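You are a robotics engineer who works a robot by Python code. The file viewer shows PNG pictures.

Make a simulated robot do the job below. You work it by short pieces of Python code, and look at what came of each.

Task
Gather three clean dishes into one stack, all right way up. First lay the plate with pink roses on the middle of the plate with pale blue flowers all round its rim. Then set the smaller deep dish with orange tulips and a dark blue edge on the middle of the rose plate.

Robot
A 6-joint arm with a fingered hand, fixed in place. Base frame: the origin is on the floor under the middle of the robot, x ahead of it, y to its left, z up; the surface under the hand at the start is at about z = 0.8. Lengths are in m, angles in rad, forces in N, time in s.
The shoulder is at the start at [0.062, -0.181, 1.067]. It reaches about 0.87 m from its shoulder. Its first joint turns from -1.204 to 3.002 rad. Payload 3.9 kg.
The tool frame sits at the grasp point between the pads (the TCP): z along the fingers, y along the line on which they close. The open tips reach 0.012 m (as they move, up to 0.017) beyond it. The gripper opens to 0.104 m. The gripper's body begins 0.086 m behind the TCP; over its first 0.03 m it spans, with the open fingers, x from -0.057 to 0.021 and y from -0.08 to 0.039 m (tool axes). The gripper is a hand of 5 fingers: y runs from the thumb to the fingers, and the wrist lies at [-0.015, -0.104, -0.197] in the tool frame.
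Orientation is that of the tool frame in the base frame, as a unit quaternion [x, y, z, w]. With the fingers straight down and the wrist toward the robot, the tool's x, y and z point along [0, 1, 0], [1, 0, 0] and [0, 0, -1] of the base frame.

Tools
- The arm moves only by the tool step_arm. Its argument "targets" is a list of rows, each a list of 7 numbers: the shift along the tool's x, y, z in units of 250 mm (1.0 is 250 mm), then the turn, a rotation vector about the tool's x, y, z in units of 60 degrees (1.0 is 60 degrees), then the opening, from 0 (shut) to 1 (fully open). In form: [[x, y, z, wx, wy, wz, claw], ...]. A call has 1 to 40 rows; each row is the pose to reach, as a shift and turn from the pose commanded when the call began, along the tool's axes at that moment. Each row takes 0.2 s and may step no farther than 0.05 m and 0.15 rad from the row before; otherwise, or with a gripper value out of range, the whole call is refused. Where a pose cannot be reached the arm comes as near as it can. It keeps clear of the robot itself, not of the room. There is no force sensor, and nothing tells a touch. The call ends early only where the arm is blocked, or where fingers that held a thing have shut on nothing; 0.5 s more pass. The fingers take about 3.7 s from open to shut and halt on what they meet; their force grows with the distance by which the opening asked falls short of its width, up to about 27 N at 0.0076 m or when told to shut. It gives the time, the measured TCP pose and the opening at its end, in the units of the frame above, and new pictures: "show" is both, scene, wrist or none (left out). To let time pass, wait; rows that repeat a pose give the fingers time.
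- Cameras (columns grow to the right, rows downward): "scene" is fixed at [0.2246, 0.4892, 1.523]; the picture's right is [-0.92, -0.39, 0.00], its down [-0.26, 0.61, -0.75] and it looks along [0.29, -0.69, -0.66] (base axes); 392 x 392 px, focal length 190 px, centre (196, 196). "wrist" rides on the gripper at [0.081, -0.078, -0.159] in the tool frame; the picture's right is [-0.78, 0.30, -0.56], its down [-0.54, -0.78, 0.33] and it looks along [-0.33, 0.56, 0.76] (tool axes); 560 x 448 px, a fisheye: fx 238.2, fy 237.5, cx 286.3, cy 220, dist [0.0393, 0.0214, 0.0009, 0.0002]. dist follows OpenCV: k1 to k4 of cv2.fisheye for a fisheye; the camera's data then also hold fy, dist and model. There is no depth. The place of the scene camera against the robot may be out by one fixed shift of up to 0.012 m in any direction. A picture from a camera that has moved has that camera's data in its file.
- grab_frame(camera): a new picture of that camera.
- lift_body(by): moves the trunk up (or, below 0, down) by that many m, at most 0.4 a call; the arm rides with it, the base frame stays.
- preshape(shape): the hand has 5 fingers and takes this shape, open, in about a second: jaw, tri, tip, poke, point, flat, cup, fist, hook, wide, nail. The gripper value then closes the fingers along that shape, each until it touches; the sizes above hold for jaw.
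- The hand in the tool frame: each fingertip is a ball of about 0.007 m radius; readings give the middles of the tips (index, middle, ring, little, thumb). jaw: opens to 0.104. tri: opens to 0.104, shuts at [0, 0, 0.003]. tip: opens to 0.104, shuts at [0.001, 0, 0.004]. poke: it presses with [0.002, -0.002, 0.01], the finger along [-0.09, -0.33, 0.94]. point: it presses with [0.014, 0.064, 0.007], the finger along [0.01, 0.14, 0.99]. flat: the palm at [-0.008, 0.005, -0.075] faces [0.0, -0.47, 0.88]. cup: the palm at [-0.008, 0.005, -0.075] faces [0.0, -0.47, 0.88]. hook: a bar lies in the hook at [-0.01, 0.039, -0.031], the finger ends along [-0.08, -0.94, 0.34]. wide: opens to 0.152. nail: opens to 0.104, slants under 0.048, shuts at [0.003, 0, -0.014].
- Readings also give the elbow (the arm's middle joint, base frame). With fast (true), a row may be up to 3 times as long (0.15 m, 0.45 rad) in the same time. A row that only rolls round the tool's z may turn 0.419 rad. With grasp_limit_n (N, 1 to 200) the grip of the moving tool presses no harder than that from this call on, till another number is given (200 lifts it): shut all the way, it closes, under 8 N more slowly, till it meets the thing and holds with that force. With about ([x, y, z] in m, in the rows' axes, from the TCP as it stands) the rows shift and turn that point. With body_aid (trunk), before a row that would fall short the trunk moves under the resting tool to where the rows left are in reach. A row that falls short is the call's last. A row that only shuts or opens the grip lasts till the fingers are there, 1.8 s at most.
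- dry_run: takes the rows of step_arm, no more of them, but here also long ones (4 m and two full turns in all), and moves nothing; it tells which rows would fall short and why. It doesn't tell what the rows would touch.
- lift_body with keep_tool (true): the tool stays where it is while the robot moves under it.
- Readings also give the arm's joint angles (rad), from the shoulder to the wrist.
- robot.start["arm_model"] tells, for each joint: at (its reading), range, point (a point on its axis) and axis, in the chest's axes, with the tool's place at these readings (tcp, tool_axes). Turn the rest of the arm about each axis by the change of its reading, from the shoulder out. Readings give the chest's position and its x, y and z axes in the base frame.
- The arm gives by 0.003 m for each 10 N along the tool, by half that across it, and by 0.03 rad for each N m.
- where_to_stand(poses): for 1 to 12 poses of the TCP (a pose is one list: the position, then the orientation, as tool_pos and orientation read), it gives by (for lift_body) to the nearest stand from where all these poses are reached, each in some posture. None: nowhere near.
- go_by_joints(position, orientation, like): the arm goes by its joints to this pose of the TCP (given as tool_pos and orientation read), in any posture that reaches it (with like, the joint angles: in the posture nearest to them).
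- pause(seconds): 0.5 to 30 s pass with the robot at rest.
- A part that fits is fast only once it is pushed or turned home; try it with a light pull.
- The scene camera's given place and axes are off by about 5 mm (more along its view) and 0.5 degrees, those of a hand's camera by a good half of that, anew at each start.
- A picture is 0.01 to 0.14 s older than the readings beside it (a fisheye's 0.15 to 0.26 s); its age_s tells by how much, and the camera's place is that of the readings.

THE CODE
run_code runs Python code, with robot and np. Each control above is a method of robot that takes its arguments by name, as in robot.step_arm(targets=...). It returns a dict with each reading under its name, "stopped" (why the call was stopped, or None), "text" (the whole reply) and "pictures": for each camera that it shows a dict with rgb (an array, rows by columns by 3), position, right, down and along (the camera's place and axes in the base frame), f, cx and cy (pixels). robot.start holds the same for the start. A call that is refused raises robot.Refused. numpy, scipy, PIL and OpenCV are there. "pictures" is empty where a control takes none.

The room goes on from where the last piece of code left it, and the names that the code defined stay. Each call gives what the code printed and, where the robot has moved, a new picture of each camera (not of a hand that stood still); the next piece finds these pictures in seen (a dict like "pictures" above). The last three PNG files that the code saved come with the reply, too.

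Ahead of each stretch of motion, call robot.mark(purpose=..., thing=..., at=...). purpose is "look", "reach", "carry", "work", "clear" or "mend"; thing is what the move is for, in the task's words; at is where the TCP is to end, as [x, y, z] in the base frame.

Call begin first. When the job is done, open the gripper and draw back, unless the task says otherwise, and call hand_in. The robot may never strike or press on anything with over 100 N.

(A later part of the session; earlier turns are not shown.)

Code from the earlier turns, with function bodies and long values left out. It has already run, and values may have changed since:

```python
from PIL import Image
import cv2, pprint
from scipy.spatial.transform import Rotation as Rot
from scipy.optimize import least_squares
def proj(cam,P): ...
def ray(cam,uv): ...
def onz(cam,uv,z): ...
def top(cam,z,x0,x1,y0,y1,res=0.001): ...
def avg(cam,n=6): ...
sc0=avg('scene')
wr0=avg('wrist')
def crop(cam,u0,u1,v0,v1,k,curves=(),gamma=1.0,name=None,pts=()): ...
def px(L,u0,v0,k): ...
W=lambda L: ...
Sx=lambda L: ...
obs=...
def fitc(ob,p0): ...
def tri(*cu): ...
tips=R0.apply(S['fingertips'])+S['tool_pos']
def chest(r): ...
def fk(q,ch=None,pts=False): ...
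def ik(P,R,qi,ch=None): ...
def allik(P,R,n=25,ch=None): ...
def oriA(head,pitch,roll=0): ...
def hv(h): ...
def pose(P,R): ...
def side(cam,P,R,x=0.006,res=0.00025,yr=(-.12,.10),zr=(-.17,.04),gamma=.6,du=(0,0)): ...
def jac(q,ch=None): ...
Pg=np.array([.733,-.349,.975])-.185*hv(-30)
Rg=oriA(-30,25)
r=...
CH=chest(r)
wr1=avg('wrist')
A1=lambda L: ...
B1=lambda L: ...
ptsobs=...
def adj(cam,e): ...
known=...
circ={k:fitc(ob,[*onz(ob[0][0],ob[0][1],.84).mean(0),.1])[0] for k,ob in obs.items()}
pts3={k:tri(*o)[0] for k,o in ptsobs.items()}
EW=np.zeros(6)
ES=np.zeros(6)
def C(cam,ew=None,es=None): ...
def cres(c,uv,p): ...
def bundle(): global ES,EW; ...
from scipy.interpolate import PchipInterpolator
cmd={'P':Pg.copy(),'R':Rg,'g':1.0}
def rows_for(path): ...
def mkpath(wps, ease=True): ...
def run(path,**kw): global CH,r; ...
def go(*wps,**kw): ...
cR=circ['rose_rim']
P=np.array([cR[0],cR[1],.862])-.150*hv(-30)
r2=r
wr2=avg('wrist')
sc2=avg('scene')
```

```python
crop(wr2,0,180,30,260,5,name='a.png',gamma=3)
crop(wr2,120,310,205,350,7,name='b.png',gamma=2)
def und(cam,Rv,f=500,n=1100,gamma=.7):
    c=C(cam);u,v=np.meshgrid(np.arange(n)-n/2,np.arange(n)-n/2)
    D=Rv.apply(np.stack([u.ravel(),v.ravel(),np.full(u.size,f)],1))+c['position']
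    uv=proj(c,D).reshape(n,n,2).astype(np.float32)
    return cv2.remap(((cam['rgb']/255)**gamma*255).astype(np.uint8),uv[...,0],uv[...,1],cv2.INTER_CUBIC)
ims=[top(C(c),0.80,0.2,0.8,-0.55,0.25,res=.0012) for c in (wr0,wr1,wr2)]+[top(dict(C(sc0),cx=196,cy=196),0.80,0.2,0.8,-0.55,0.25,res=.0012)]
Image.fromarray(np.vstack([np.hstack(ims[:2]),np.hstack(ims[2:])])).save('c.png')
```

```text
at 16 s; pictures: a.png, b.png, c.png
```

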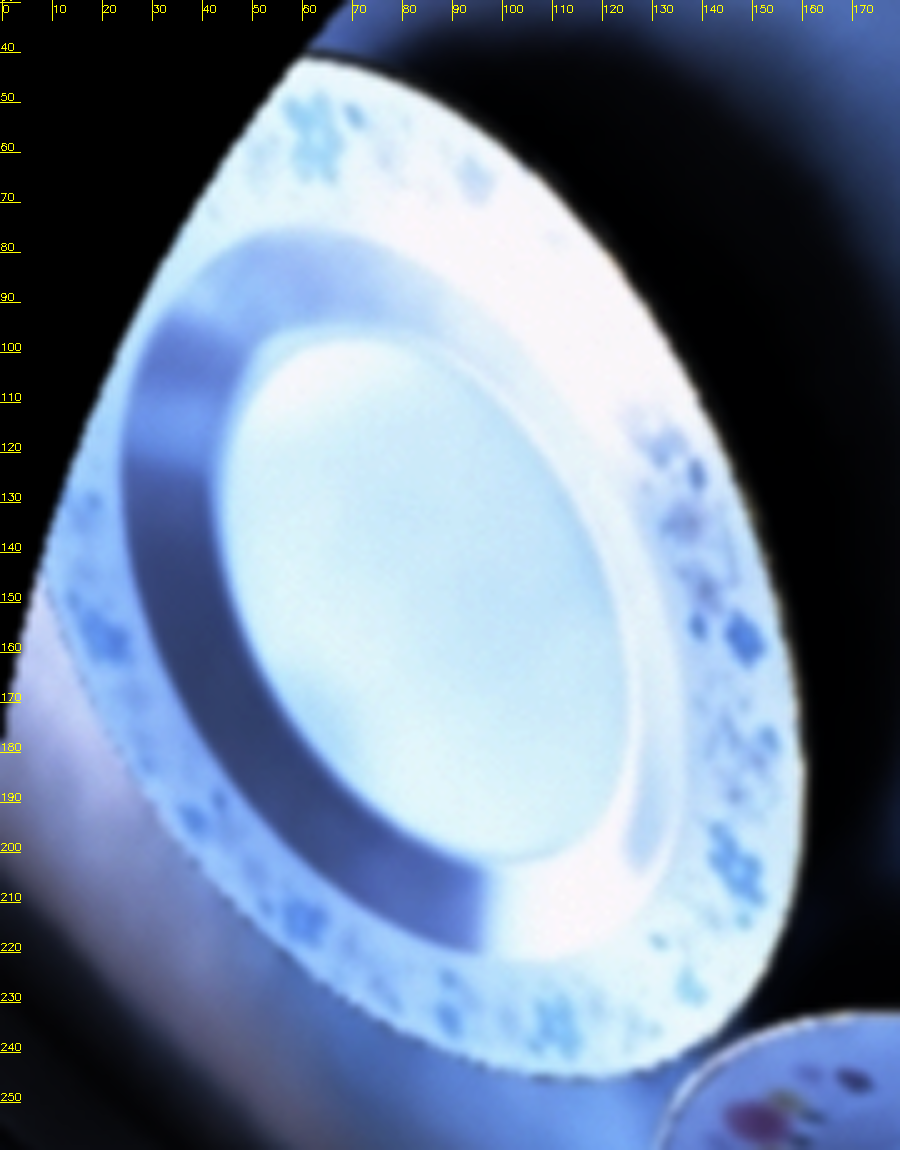

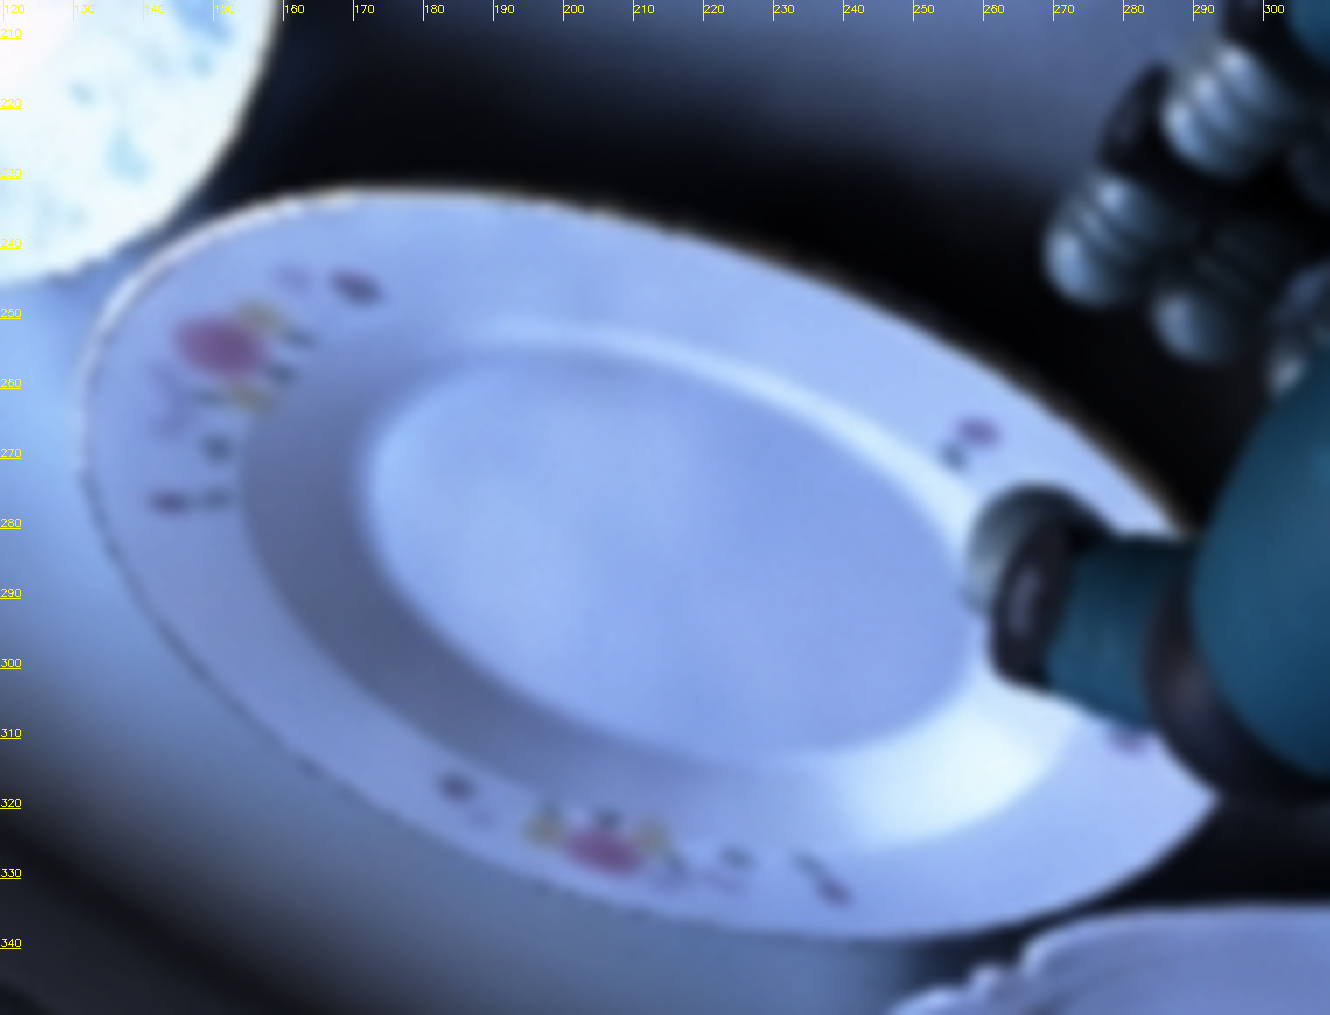

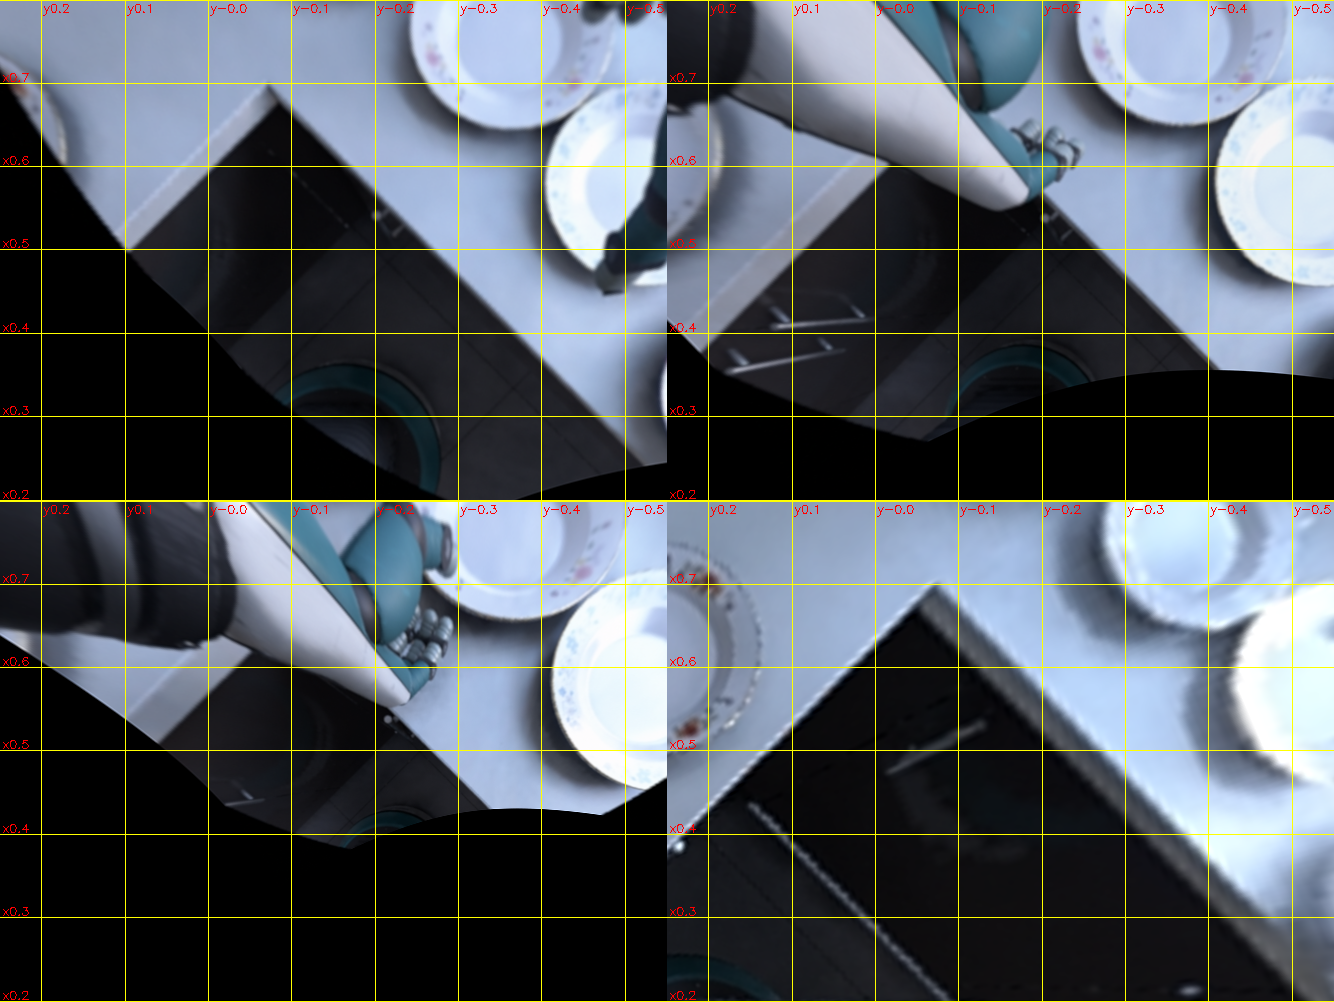

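```python
A2=lambda L:px(L,120,205,7);B2=lambda L:px(L,0,30,5)
obs['rose_rim'].append((wr2,A2([(80,470),(80,380),(105,300),(180,232),(280,197),(400,185),(520,194),(660,219),(780,257),(900,310),(1020,379),(1130,464),(1170,850),(1080,908),(960,935),(800,937),(640,913),(480,860),(308,766),(190,660),(110,545)])))
obs['rose_bot'].append((wr2,A2([(362,480),(385,410),(450,368),(580,352),(700,375),(820,428),(920,505),(978,620),(950,705),(870,748),(760,755),(620,728),(500,668),(400,575)])))
obs['rose_in'].append((wr2,A2([(240,490),(265,580),(350,685),(500,780),(880,852),(980,832),(1060,765),(800,392),(680,343),(560,318),(900,450)])))
obs['blue_rim'].append((wr2,B2([(350,60),(450,108),(540,178),(620,268),(700,390),(760,525),(795,660),(806,780),(797,890),(760,985),(690,1055),(600,1079),(510,1075),(410,1035),(310,975),(210,875),(130,765),(60,630)])))
obs['blue_bot'].append((wr2,B2([(215,490),(225,410),(262,348),(330,325),(420,338),(500,400),(575,490),(620,600),(630,720),(600,820),(510,863),(420,840),(340,775),(270,675),(230,580)])))
obs['blue_in'].append((wr2,B2([(120,470),(132,365),(175,288),(240,238),(310,227),(135,590),(180,720),(260,840),(360,918),(470,955),(580,955),(660,885),(685,760),(672,620)])))
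for k,u in dict(r2=(603,852),r3=(222,348),d2=(455,787),d3=(357,287),e1=(978,433),e2=(834,891),e3=(170,502)).items(): ptsobs[k].append((wr2,A2([u])[0]))
for k,u in dict(b1=(557,1025),b2=(690,986),b3=(745,638)).items(): ptsobs[k].append((wr2,B2([u])[0]))
for k,(u,v) in dict(b6=((851,456),(697,473)),b7=((531,124),(354,115)),b8=((757,906),(658,941)),b9=((504,1002),(450,1017)),b10=((228,797),(195,820)),b11=((836,594),(698,626)),b12=((652,196),(476,178)),b13=((262,773),(219,800))).items(): ptsobs[k]=[(wr1,B1([u])[0]),(wr2,B2([v])[0])]
t2=Rot.from_quat(r2['orientation']).apply(r2['fingertips'])+r2['tool_pos']
print(proj(wr2,t2),proj(C(wr2),t2))
G=lambda L:px(L,130,170,5)
print(G([(735,355),(812,398),(690,570)]))
bundle()
Image.fromarray(np.hstack([side(C(wr2),np.array(r2['tool_pos']),Rot.from_quat(r2['orientation']),x=.006,yr=(-.07,.08),zr=(-.1,.04),res=.0002)])).save('a.png')
crop(wr2,440,560,60,270,5,name='b.png',gamma=.7);crop(wr1,410,560,80,240,6,name='c.png',gamma=.7);
```

```text
[[278.9183 246.548 ]
 [294.5919 252.79  ]
 [311.7147 259.505 ]
 [333.4626 262.5019]
 [275.4009 276.2743]] [[272.8052 241.5202]
 [288.7612 248.1224]
 [306.1446 255.143 ]
 [328.1502 258.3047]
 [268.7528 271.2033]]
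[[276.5 240.5]
 [291.9 249.1]
 [267.5 283.5]]
rms 0.7132989298432975 
EW [ 0.0024  0.0045  0.003   0.0043  0.0071 -0.0111] [0.0008 0.0006 0.003  0.0014 0.0016 0.0039] 
ES [-0.0013  0.0041 -0.0003 -0.0036 -0.0012 -0.0112]
rose_rim [ 0.7479 -0.3584  0.8256  0.1146] [0.0017 0.0006 0.0025 0.0005]
rose_bot [ 0.7495 -0.3584  0.8053  0.0632] [0.0028 0.0009 0.0031 0.0006]
rose_in [ 0.7482 -0.3569  0.8202  0.0836] [0.0029 0.0009 0.003  0.0008]
blue_rim [ 0.5735 -0.5131  0.8243  0.1154] [0.0017 0.0011 0.0025 0.0005]
blue_bot [ 0.573  -0.5146  0.8047  0.064 ] [0.002  0.0026 0.0035 0.0008]
tul_rim [ 0.3349 -0.6245  0.8318  0.1004] [0.0021 0.0045 0.0055 0.0013]
tul_bot [ 0.3365 -0.6193  0.8126  0.0517] [0.0031 0.01   0.012  0.002 ]
blue_in [ 0.5725 -0.5112  0.8199  0.0843] [0.0021 0.0025 0.0034 0.001 ]
r1 [ 0.7199 -0.2688  0.8157] 0.0079
r2 [ 0.8409 -0.3733  0.8219] 0.0032
r3 [ 0.687  -0.4306  0.8217] 0.0033
d1 [ 0.752  -0.2647  0.8202] 0.0074
d2 [ 0.8271 -0.4079  0.8208] 0.0032
d3 [ 0.6653 -0.4011  0.8211] 0.0034
e1 [ 0.6668 -0.2994  0.825 ] 0.0036
e2 [ 0.8364 -0.3185  0.8223] 0.0032
e3 [ 0.7369 -0.4548  0.822 ] 0.0032
b1 [ 0.6683 -0.4845  0.8226] 0.0032
b2 [ 0.646  -0.4391  0.8222] 0.0033
b3 [ 0.5608 -0.409   0.8228] 0.0039
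b4 [ 0.4968 -0.574   0.8273] 0.0057
b5 [ 0.4742 -0.5468  0.8233] 0.0059
corner [ 0.7029 -0.0715  0.7994] 0.0041
b6 [ 0.5319 -0.4164  0.8213] 0.0049
b7 [ 0.4702 -0.4833  0.8242] 0.0035
b8 [ 0.6368 -0.4468  0.8199] 0.0044
b9 [ 0.6751 -0.5234  0.8227] 0.0041
b10 [ 0.6283 -0.6016  0.8222] 0.0038
b11 [ 0.5615 -0.4221  0.8182] 0.005
b12 [ 0.4827 -0.4568  0.8233] 0.004
b13 [ 0.6213 -0.5889  0.8206] 0.0038
at 16 s; pictures: a.png, b.png, c.png
```

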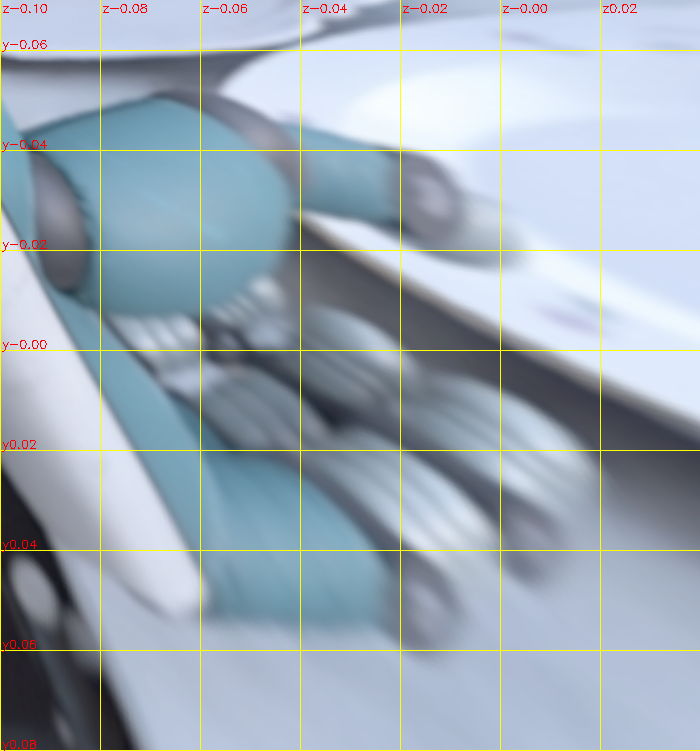

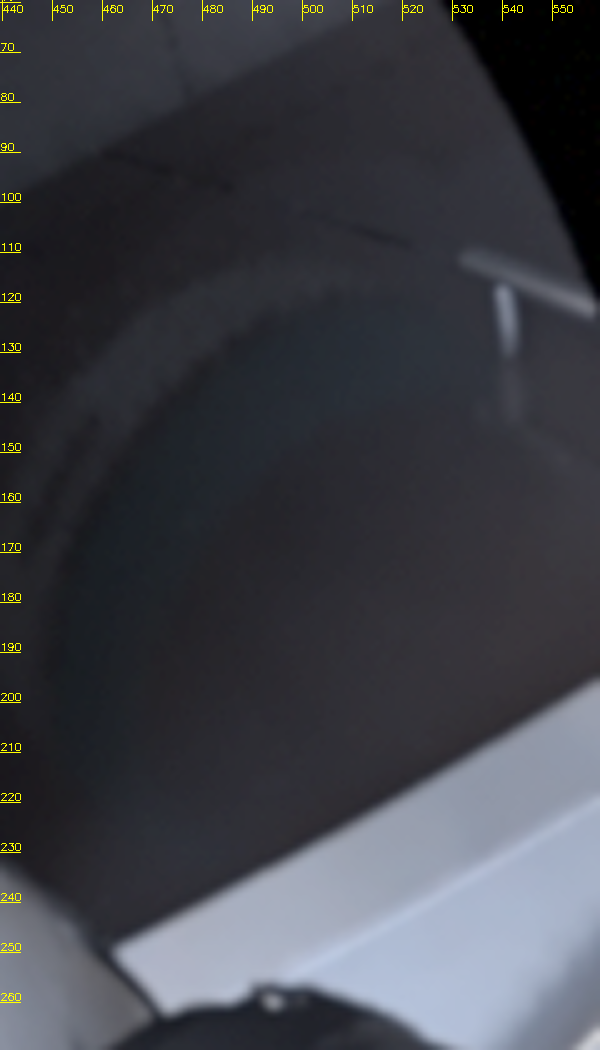

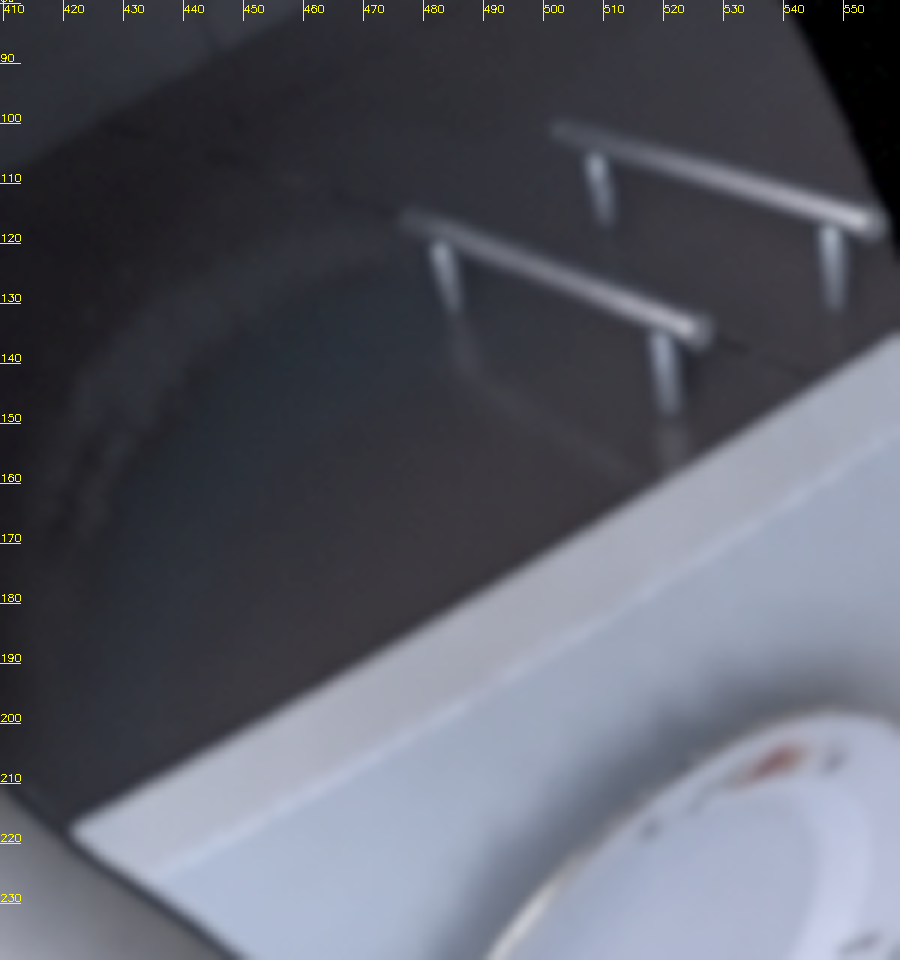

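```python
cR=circ['rose_rim'].copy();cB=circ['blue_rim'].copy()
def rimP(c,h,rad,z,lat=0.003): return np.array([c[0],c[1],z])-rad*hv(h)+lat*hv(h-90)
go((rimP(cR,-30,.128,.8305),oriA(-30,24),0.22,7))
r3=r;wr3=avg('wrist')
def circle(p,n=120): a=np.linspace(0,2*np.pi,n);return np.stack([p[0]+p[3]*np.cos(a),p[1]+p[3]*np.sin(a),0*a+p[2]],1)
crop(C(wr3),120,350,175,360,6,name='a.png',gamma=1,curves=[circle(circ[k]) for k in('rose_rim','rose_in','rose_bot','blue_rim')]);
crop(wr3,250,350,180,310,9,name='b.png',gamma=.7);
```

```text
t: 17.9
tool_pos: [0.6351, -0.296, 0.8351]
orientation: [-0.421, 0.729, -0.465, 0.272]
width: 0.0211
shape: jaw
fingertips: [[0.0066, 0.018, 0.0047], [-0.011, 0.0162, 0.0044], [-0.0269, 0.019, -0.0004], [-0.0427, 0.0214, -0.012], [0.0004, -0.0198, 0.0025]]
joint angles: [0.6, -0.047, 0.0, 0.93, -0.316, -1.108, -2.52]
elbow: [0.2205, -0.1658, 1.0433]
joints allow a turn about the tool's z of: [1.92, -1.047]
trunk travel left (down, up): [-0.402, 0.055]
chest position: [-0.0287, -0.0013, 1.2982]
chest axes: [[1.0, -0.0001, -0.0085], [0.0001, 1.0, 0.0013], [0.0085, -0.0013, 1.0]]
stopped None err [-0.0004  0.001   0.0046] [-0.0134 -0.0052  0.0032]
at 18 s; pictures: scene, wrist, a.png, b.png
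```

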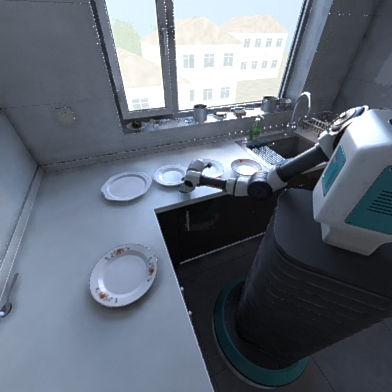

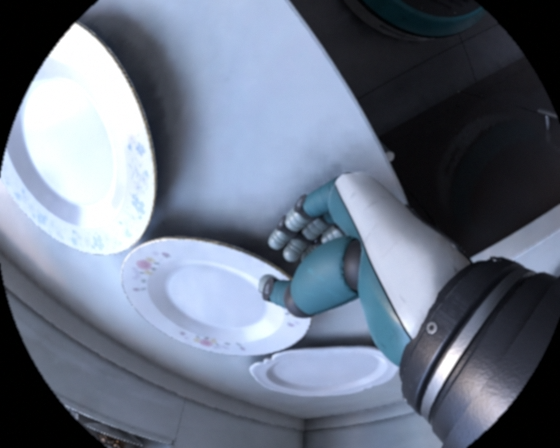

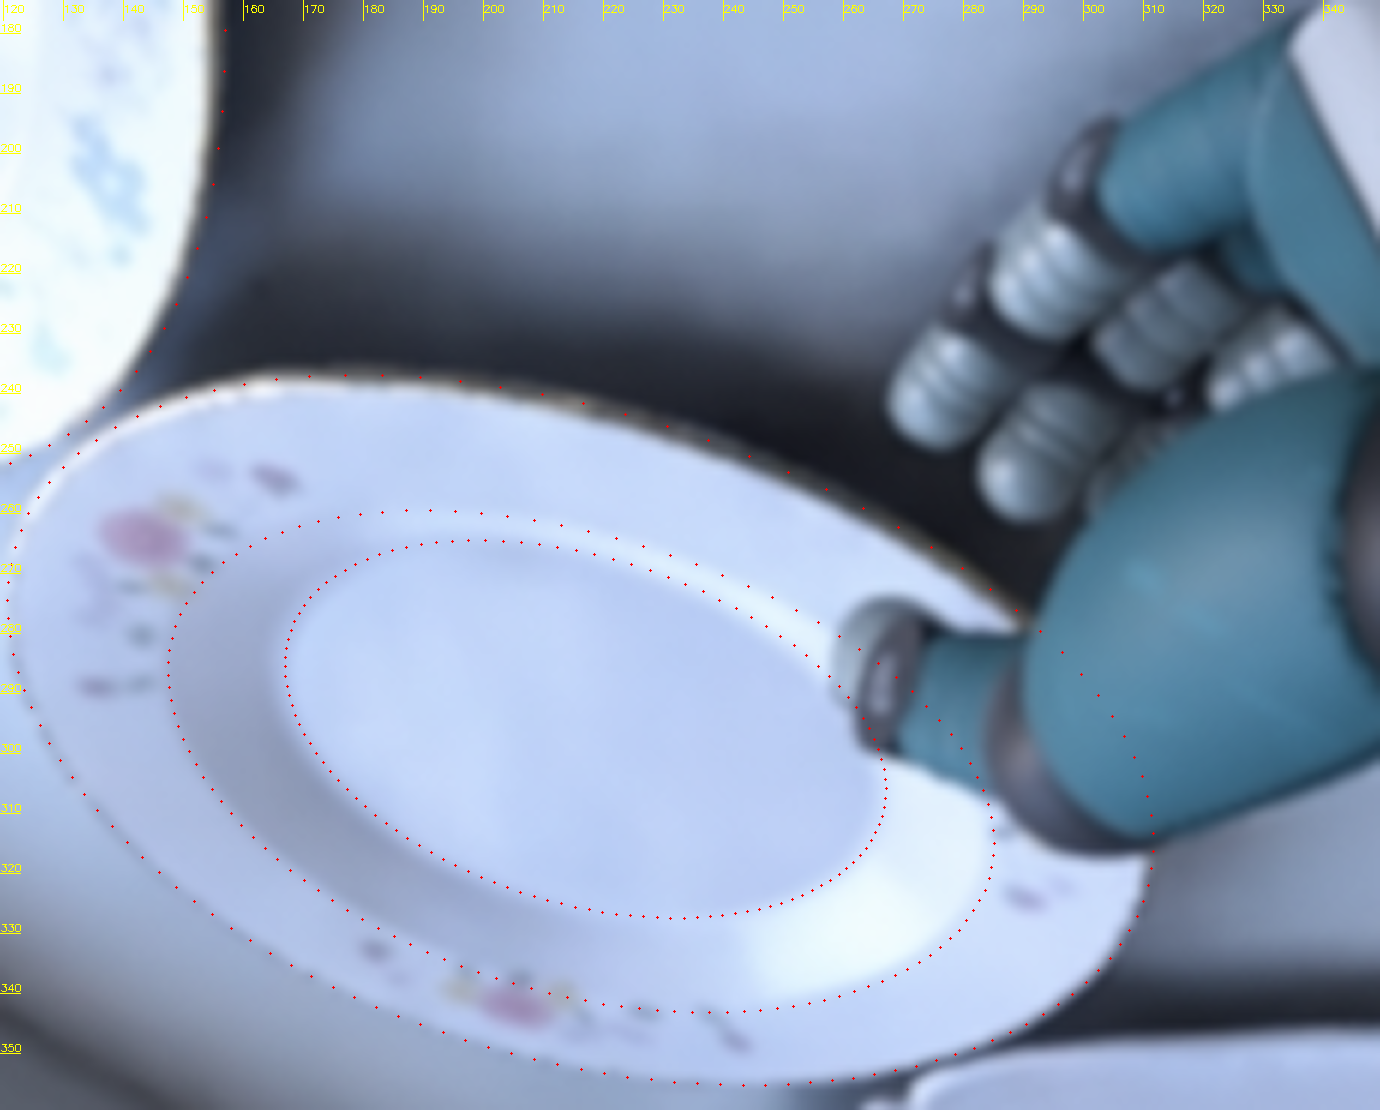

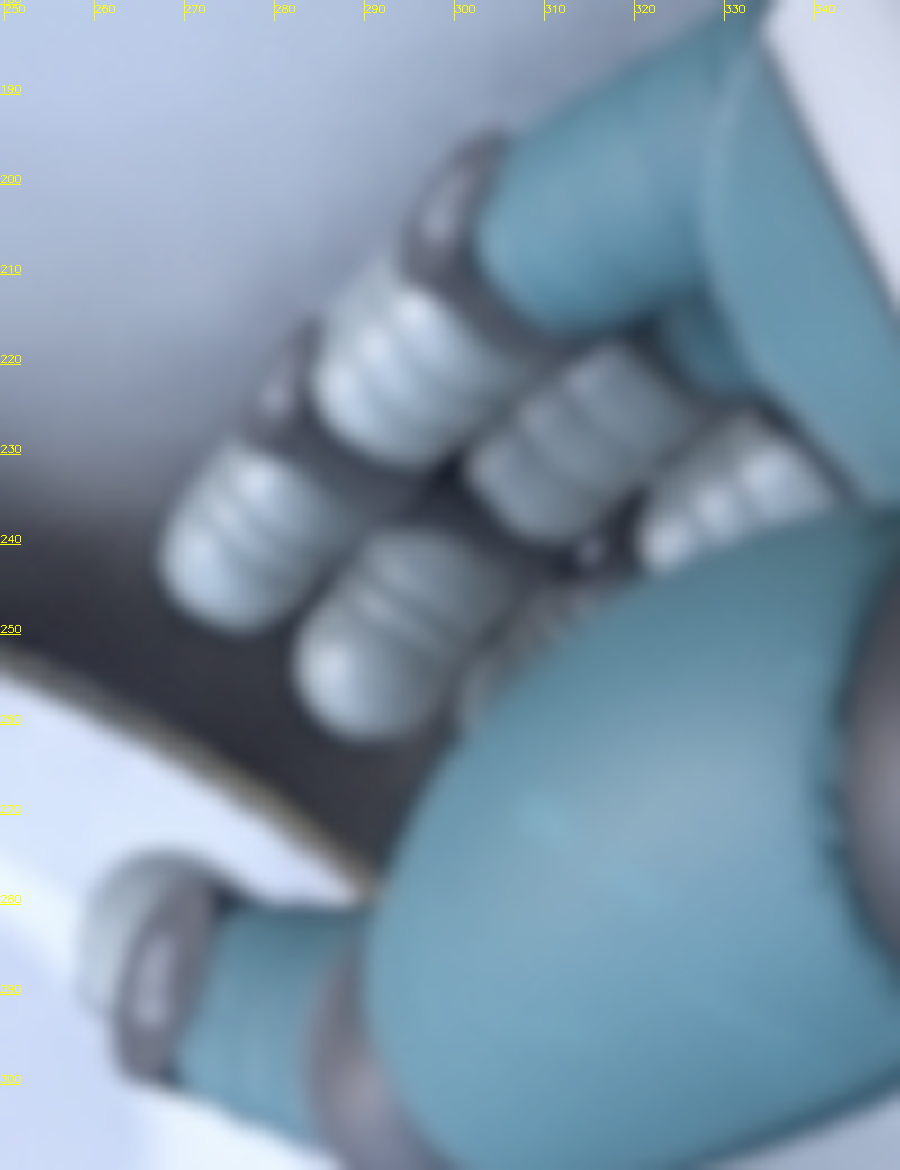

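```python
A3=lambda L:px(L,120,175,6);F3=lambda L:px(L,250,180,9)
for k,u in dict(r2=(517,1008),r3=(143,537),d2=(375,950),d3=(275,479),e2=(736,1043),e3=(97,687),d1=(1024,898)).items(): ptsobs[k].append((wr3,A3([u])[0]))
P3=np.array(r3['tool_pos']);R3=Rot.from_quat(r3['orientation'])
t3=R3.apply(r3['fingertips'])+P3
print(proj(wr3,t3),proj(C(wr3),t3),F3([(232,560),(365,668),(160,935)]))
known+=[(wr3,t3[i],u,1.5) for i,u in zip([0,1,4],F3([(232,560),(365,668),(160,935)]))]
bundle()
def bp(cam,P,R,uv,x):
    c=C(cam);o=R.inv().apply(c['position']-P);d=R.inv().apply(ray(c,uv)[0]);return o+d*(x-o[0])/d[0]
for nm,u,x in [('i tip',(232,560),.0066),('i dip',(335,470),.0075),('i mid',(410,375),.008),('i pip',(490,290),.009),('i prox',(620,200),.010),('i dipdisc',(277,397),.0145),('i pipdisc',(438,210),.018),('m tip',(365,668),-.011),('m dip',(490,540),-.011),('m mid',(580,440),-.011),('m pip',(665,365),-.011),('r mid',(735,510),-.028),('t ipdisc',(153,975),.012),('t mp',(400,1040),.002)]:
    p=bp(wr3,P3,R3,F3([u]),x);print(nm,p,(R3.apply(p)+P3))
```

```text
[[281.4914 244.4731]
 [296.7154 255.9702]
 [314.1287 260.4982]
 [335.7654 263.5483]
 [274.4778 287.0943]] [[276.7011 240.5388]
 [292.1199 252.5419]
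 [309.835  257.445 ]
 [331.8283 260.7907]
 [268.8198 283.5062]] [[275.2778 241.7222]
 [290.0556 253.7222]
 [267.2778 283.3889]]
rms 0.7289163852955083 
EW [ 0.003   0.0045  0.0034  0.0044  0.0056 -0.0109] [0.0007 0.0005 0.0022 0.0013 0.0016 0.0039] 
ES [-0.0014  0.0043 -0.0004 -0.0037 -0.0013 -0.0108]
rose_rim [ 0.7481 -0.3583  0.8253  0.1147] [0.0014 0.0005 0.0018 0.0005]
rose_bot [ 0.7497 -0.3583  0.805   0.0633] [0.0027 0.0009 0.0026 0.0006]
rose_in [ 0.7484 -0.3569  0.8199  0.0836] [0.0027 0.0009 0.0025 0.0008]
blue_rim [ 0.5738 -0.5132  0.8237  0.1156] [0.0013 0.001  0.0019 0.0005]
blue_bot [ 0.5733 -0.515   0.8039  0.0642] [0.0017 0.0025 0.003  0.0008]
tul_rim [ 0.335  -0.6252  0.8308  0.1005] [0.0018 0.0044 0.0052 0.0013]
tul_bot [ 0.3367 -0.62    0.8116  0.0518] [0.0029 0.0099 0.0118 0.0019]
blue_in [ 0.5728 -0.5114  0.8193  0.0845] [0.0017 0.0025 0.003  0.001 ]
r1 [ 0.7202 -0.2687  0.8153] 0.0077
r2 [ 0.8417 -0.3737  0.8211] 0.0025
r3 [ 0.6863 -0.4305  0.8222] 0.0029
d1 [ 0.752  -0.2649  0.8204] 0.0026
d2 [ 0.8273 -0.4082  0.8204] 0.0025
d3 [ 0.6646 -0.401   0.8219] 0.003
e1 [ 0.6669 -0.2992  0.8248] 0.0031
e2 [ 0.8368 -0.3188  0.8219] 0.0024
e3 [ 0.736  -0.4545  0.8227] 0.0025
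b1 [ 0.6685 -0.4846  0.8222] 0.0028
b2 [ 0.6464 -0.4391  0.8216] 0.0029
b3 [ 0.5614 -0.4094  0.8214] 0.0035
b4 [ 0.4968 -0.5742  0.8268] 0.0053
b5 [ 0.4743 -0.5472  0.8224] 0.0055
corner [ 0.7032 -0.0713  0.7991] 0.0036
b6 [ 0.5323 -0.4166  0.8202] 0.0046
b7 [ 0.4702 -0.4833  0.8236] 0.0031
b8 [ 0.6372 -0.4468  0.8193] 0.0042
b9 [ 0.6755 -0.5236  0.8223] 0.0039
b10 [ 0.6284 -0.6018  0.8219] 0.0034
b11 [ 0.562  -0.4223  0.8172] 0.0048
b12 [ 0.4828 -0.4569  0.8225] 0.0037
b13 [ 0.6215 -0.5891  0.8202] 0.0034
i tip [0.0066 0.0171 0.0057] [ 0.6301 -0.3007  0.8172]
i dip [ 0.0075  0.0212 -0.0104] [ 0.6155 -0.2933  0.8202]
i mid [ 0.008   0.0281 -0.019 ] [ 0.606  -0.2884  0.8175]
i pip [ 0.009   0.0322 -0.0298] [ 0.5955 -0.2836  0.8183]
i prox [ 0.01    0.0326 -0.0475] [ 0.5809 -0.2764  0.8254]
i dipdisc [ 0.0145  0.0255 -0.0085] [ 0.612  -0.2994  0.8155]
i pipdisc [ 0.018   0.0325 -0.0336] [ 0.5879 -0.2896  0.8196]
m tip [-0.011   0.0156  0.0066] [ 0.6401 -0.2861  0.8183]
m dip [-0.011   0.0258 -0.0085] [ 0.6245 -0.2771  0.8153]
m mid [-0.011   0.0339 -0.0186] [ 0.6137 -0.2709  0.8122]
m pip [-0.011   0.0385 -0.0288] [ 0.604  -0.2654  0.8122]
r mid [-0.028   0.0356 -0.0218] [ 0.6189 -0.2543  0.8121]
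t ipdisc [ 0.012  -0.0319 -0.0216] [ 0.6236 -0.3034  0.873 ]
t mp [ 0.002 -0.034 -0.04 ] [ 0.6148 -0.287   0.8828]
at 18 s; pictures: none, as the robot has not moved
```

```python
go((rimP(cR,-30,.126,.8345),oriA(-30,28),0.22,2),(rimP(cR,-30,.118,.830,.005),oriA(-30,36),0.22,3),(rimP(cR,-30,.107,.829,.007),oriA(-30,37),0.22,3))
r4=r;wr4=avg('wrist')
crop(C(wr4),100,350,175,380,5,name='a.png',gamma=1,curves=[circle(circ[k]) for k in('rose_rim','rose_in','rose_bot','blue_rim')]);
```

```text
t: 20.0
tool_pos: [0.6506, -0.311, 0.8303]
orientation: [-0.448, 0.776, -0.383, 0.223]
width: 0.0222
shape: jaw
fingertips: [[0.0066, 0.018, 0.0047], [-0.0097, 0.0185, 0.0049], [-0.0269, 0.019, -0.0004], [-0.0427, 0.0214, -0.012], [0.0004, -0.0198, 0.0025]]
joint angles: [0.853, 0.012, 0.0, 0.576, -0.136, -1.182, -2.59]
elbow: [0.2791, -0.1842, 1.1019]
joints allow a turn about the tool's z of: [2.269, -0.349]
trunk travel left (down, up): [-0.402, 0.055]
chest position: [-0.0268, -0.0022, 1.2989]
chest axes: [[0.9999, 0.0, -0.0104], [0.0, 1.0, 0.0017], [0.0104, -0.0017, 0.9999]]
stopped None err [-0.0011 -0.0001  0.0013] [-0.0064 -0.0029  0.0015]
at 20 s; pictures: scene, wrist, a.png
```

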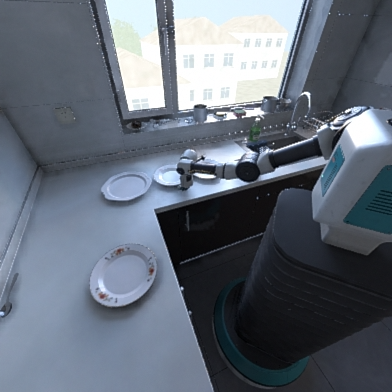

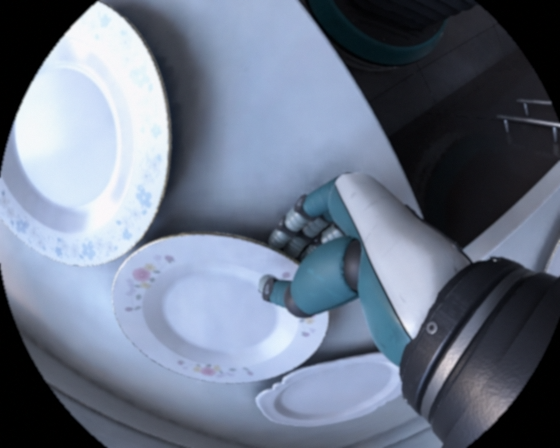

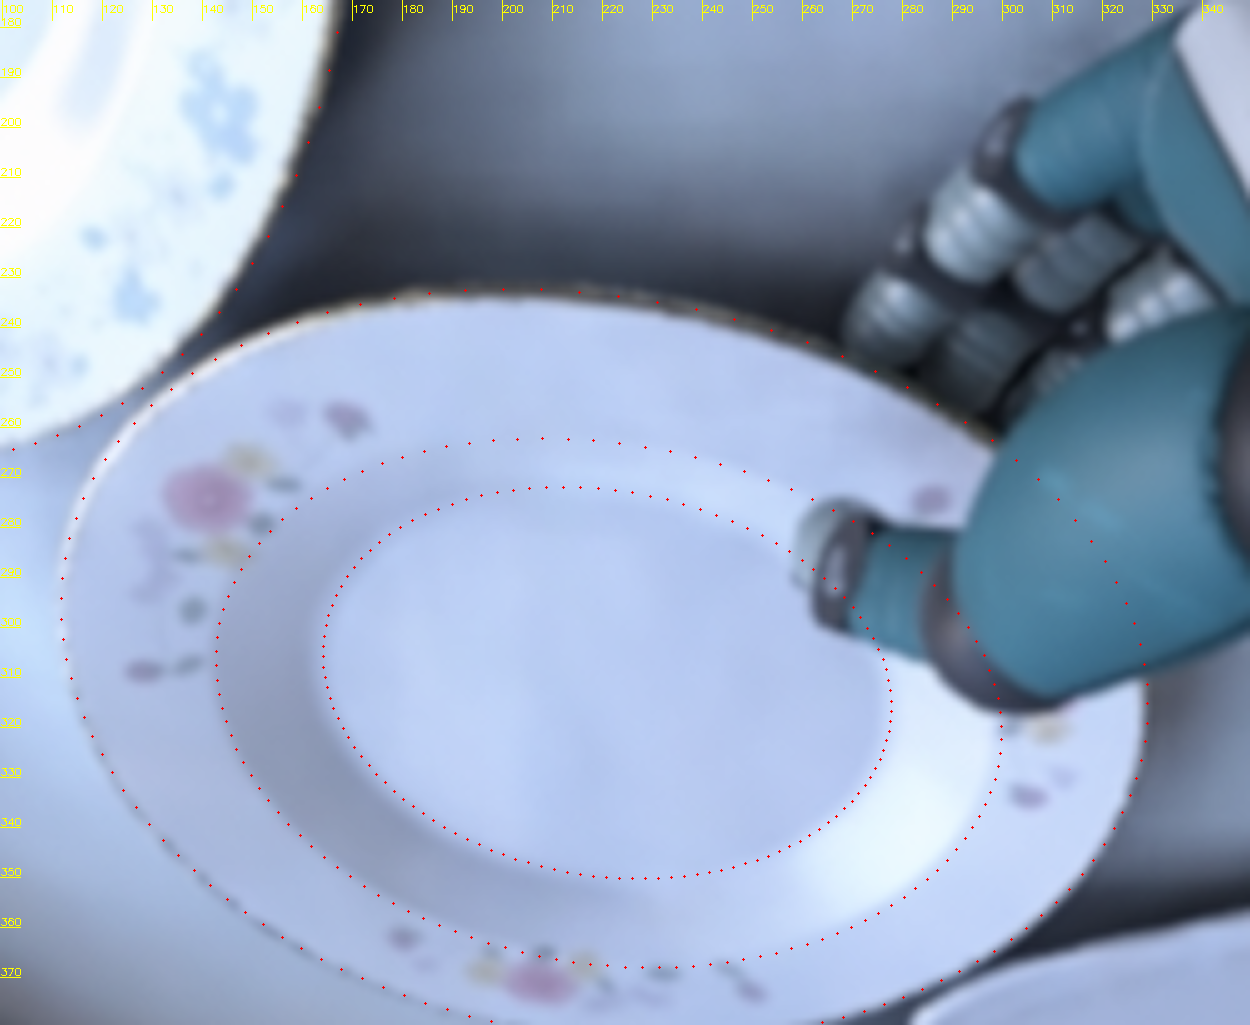

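```python
Pt=rimP(cR,-30,.086,.8300,.007)
print(ik(Pt,oriA(-30,36),r['joint angles']))
go((Pt,oriA(-30,36),0.22,6))
r5=r;wr5=avg('wrist')
crop(C(wr5),90,350,175,390,5,name='a.png',gamma=1,curves=[circle(circ[k]) for k in('rose_rim','rose_in','rose_bot','blue_rim')]);
```

```text
(array([ 1.0524,  0.0273,  0.    ,  0.1596, -0.1545, -0.9388, -2.5674]), np.float64(0.00578189065300513))
t: 21.5
tool_pos: [0.6657, -0.3177, 0.8312]
orientation: [-0.447, 0.773, -0.389, 0.226]
width: 0.0225
shape: jaw
fingertips: [[0.0059, 0.0185, 0.0041], [-0.011, 0.0187, 0.0048], [-0.0269, 0.019, -0.0004], [-0.0427, 0.0214, -0.012], [0.0004, -0.0198, 0.0025]]
joint angles: [1.012, 0.021, 0.0, 0.255, -0.148, -1.007, -2.573]
elbow: [0.3088, -0.1886, 1.1458]
out of reach, approached as far as the arm can: row 5 (row 5: the arm is stretched; short by 0.003 m and 0.0 rad)
joints allow a turn about the tool's z of: [3.665, 0.0]
trunk travel left (down, up): [-0.402, 0.055]
chest position: [-0.0264, -0.0021, 1.2989]
chest axes: [[0.9999, 0.0002, -0.0107], [-0.0001, 1.0, 0.0017], [0.0107, -0.0017, 0.9999]]
stopped None err [-0.0042  0.0037  0.0012] [-0.0091 -0.0027  0.    ]
at 22 s; pictures: scene, wrist, a.png
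```

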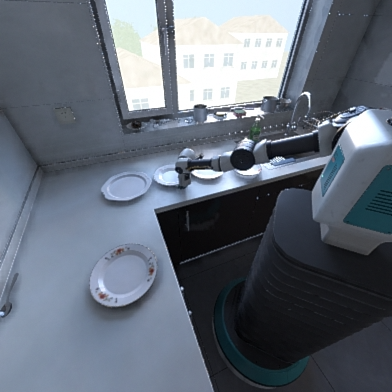

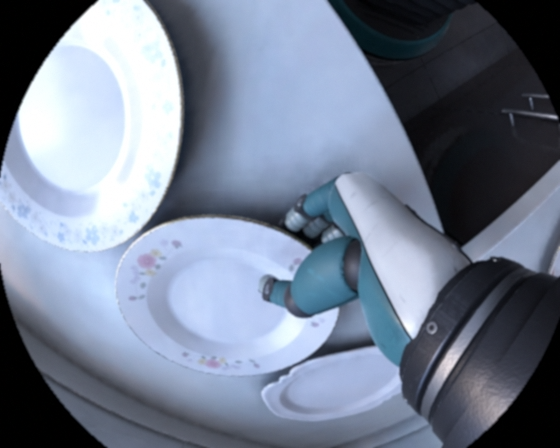

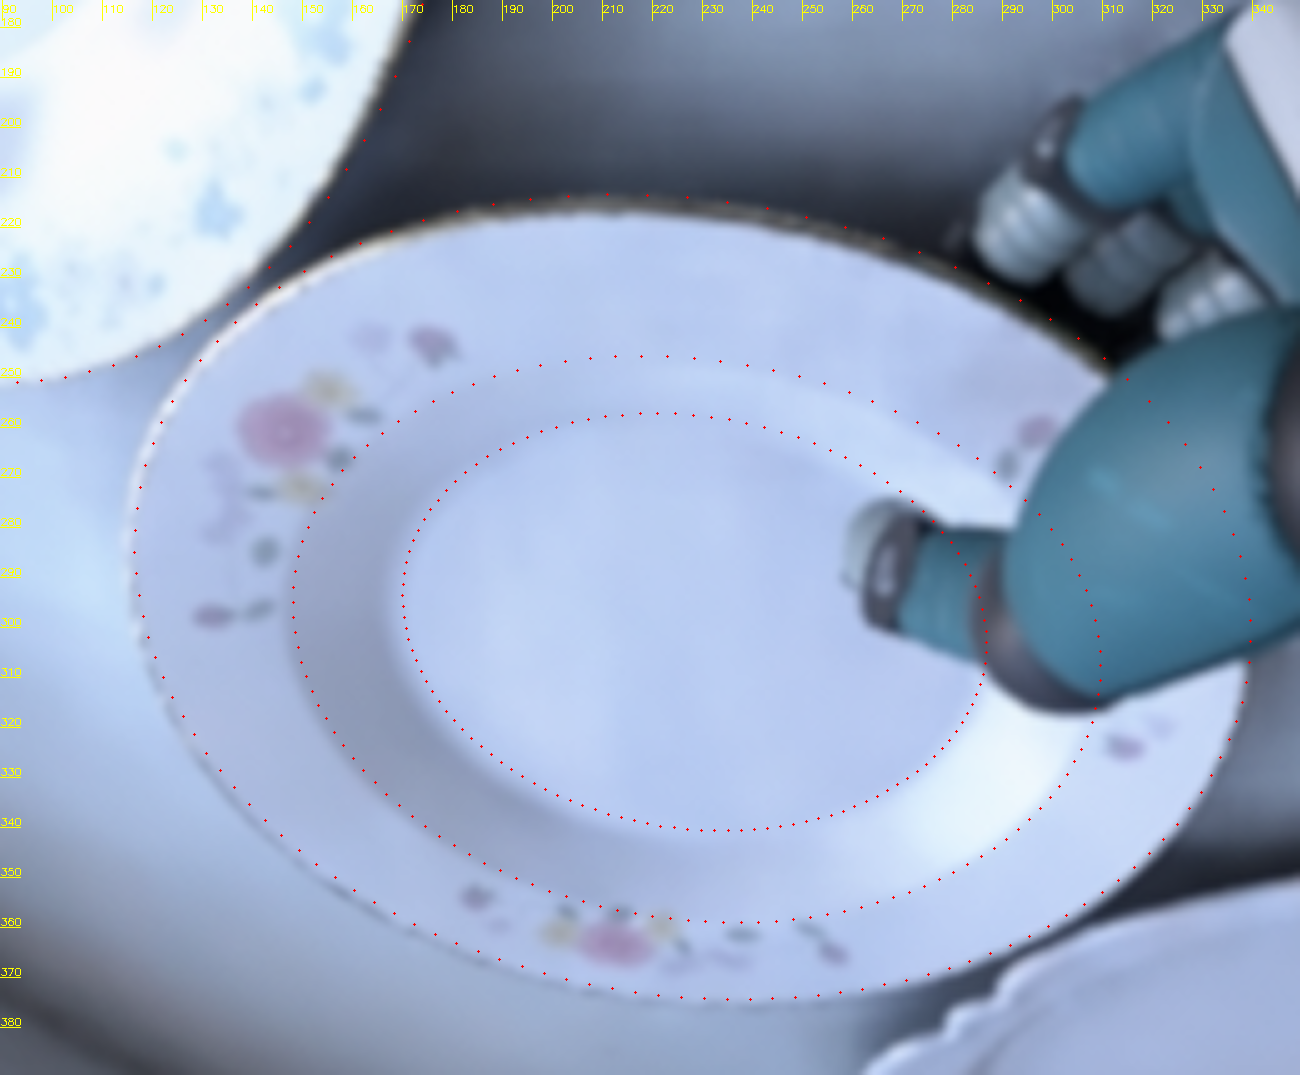

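```python
cmd['P']=np.array([0.6665,-0.3190,0.8310])
run([(cmd['P'],cmd['R'],0.0)]*2)
r6=r;wr6=avg('wrist')
crop(C(wr6),90,350,175,390,5,name='a.png',gamma=1,curves=[circle(circ[k]) for k in('rose_rim','rose_in','rose_bot','blue_rim')]);
```

```text
t: 23.7
tool_pos: [0.6674, -0.3189, 0.8282]
orientation: [-0.448, 0.771, -0.392, 0.227]
width: 0.0081
shape: jaw
fingertips: [[0.0068, 0.0124, 0.0043], [-0.0105, 0.0141, 0.0028], [-0.0284, 0.0155, 0.0002], [-0.0431, 0.019, -0.0121], [0.0018, 0.001, -0.0002]]
joint angles: [1.021, 0.021, 0.0, 0.23, -0.159, -0.988, -2.567]
elbow: [0.3107, -0.1861, 1.1484]
joints allow a turn about the tool's z of: [3.665, 0.0]
trunk travel left (down, up): [-0.402, 0.055]
chest position: [-0.0249, -0.0038, 1.2977]
chest axes: [[0.9999, 0.0001, -0.0113], [0.0, 1.0, 0.0022], [0.0113, -0.0022, 0.9999]]
stopped None err [ 0.0009  0.0001 -0.0028] [-0.0024 -0.0033 -0.0039]
at 24 s; pictures: scene, wrist, a.png
```

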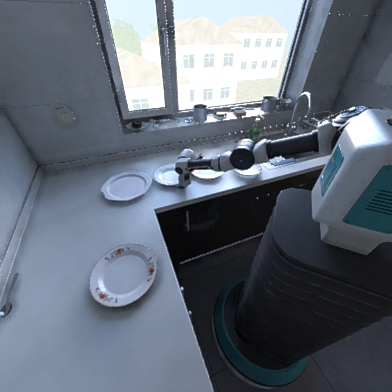

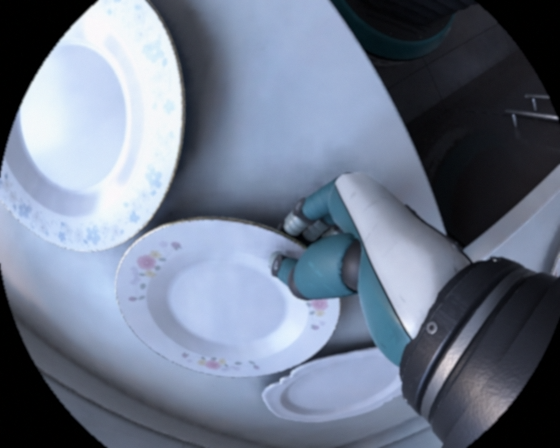

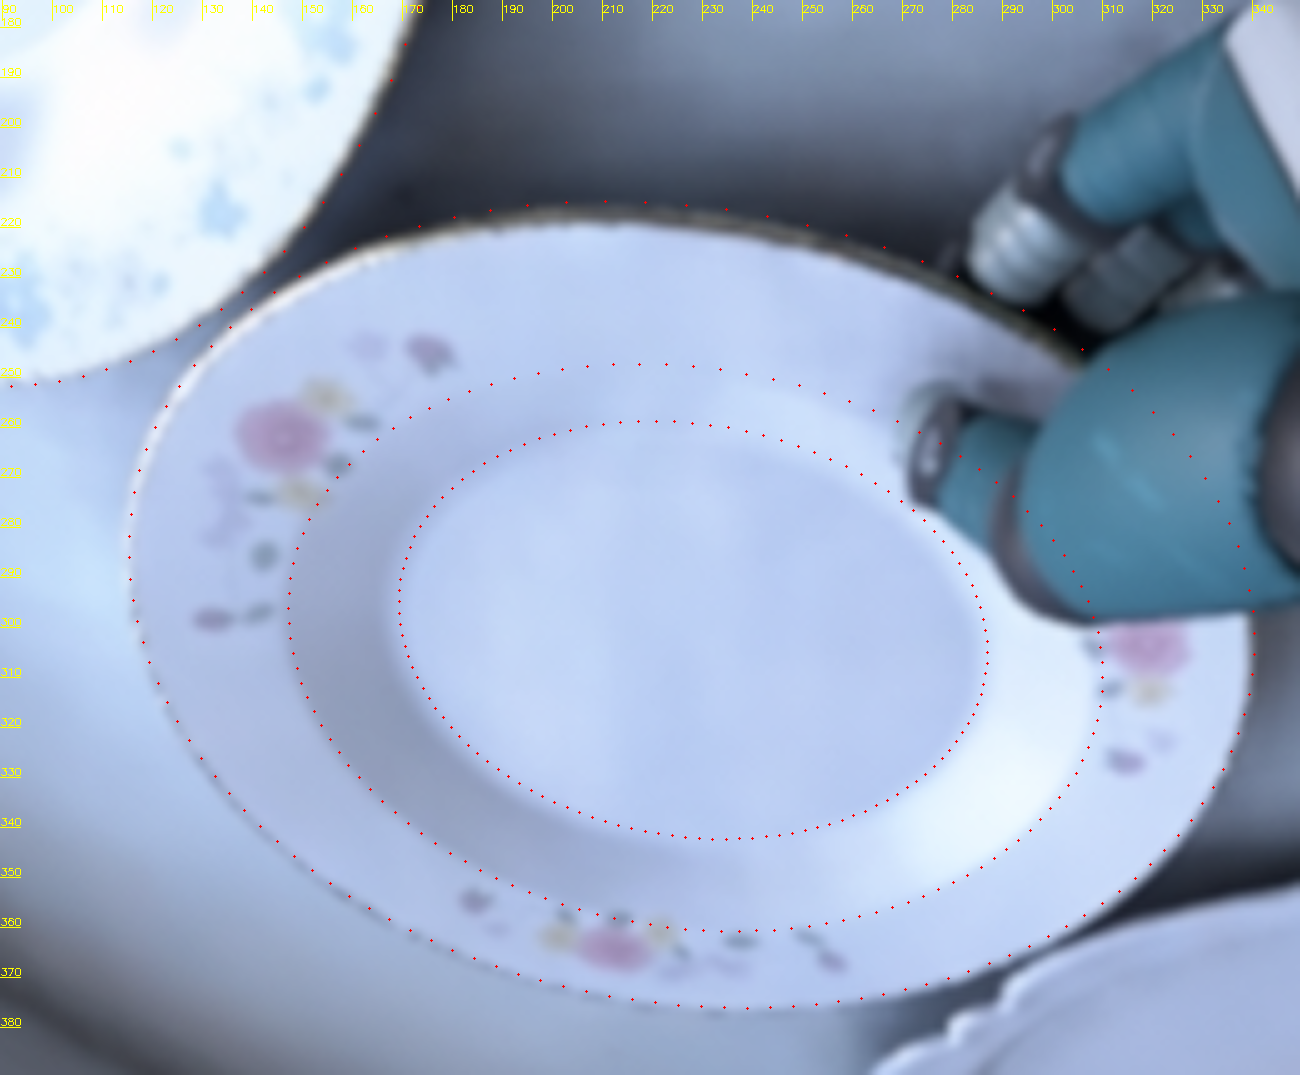

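```python
robot.mark(purpose='carry',thing='plate with pink roses',at=[float(v) for v in rimP(cB,-40,.09,.845)])
cmd['P']=np.array([0.6682,-0.3185,0.8288])
Pa=cmd['P'].copy()
path=mkpath([(Pa+[0,0,.012]+.0*hv(-30),oriA(-30,29),0,4),(Pa+[0,0,.035]+.003*hv(-30),oriA(-30,14),0,6)])
print(robot.dry_run(targets=rows_for(path))['text'])
run(path)
r7=r;wr7=avg('wrist');sc7=avg('scene')
crop(C(wr7),90,350,175,390,5,name='a.png',gamma=1,curves=[circle(circ[k]) for k in('blue_rim',)]);
crop(sc7,135,235,140,205,12,name='b.png',gamma=1);
```

```text
every row is in reach
fingertips at the last pose, as now bent (base frame): [[0.666, -0.327, 0.852], [0.673, -0.311, 0.851], [0.679, -0.295, 0.851], [0.676, -0.276, 0.851], [0.668, -0.322, 0.865]]
t: 25.9
tool_pos: [0.6681, -0.3215, 0.8655]
orientation: [-0.394, 0.685, -0.529, 0.308]
width: 0.0074
shape: jaw
fingertips: [[0.008, 0.013, 0.0025], [-0.0102, 0.0125, 0.002], [-0.0265, 0.0132, -0.0013], [-0.042, 0.0143, -0.0133], [0.0009, -0.0011, 0.0009]]
joint angles: [0.628, -0.024, 0.0, 0.874, -0.428, -0.934, -2.45]
elbow: [0.2289, -0.173, 1.0441]
joints allow a turn about the tool's z of: [1.571, -0.873]
trunk travel left (down, up): [-0.402, 0.055]
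chest position: [-0.0252, -0.0039, 1.2977]
chest axes: [[0.9999, 0.0, -0.0111], [0.0, 1.0, 0.0022], [0.0111, -0.0022, 0.9999]]
stopped None err [-0.0027 -0.0015  0.0017] [-0.0083 -0.0019  0.0048]
at 26 s; pictures: scene, wrist, a.png, b.png
```

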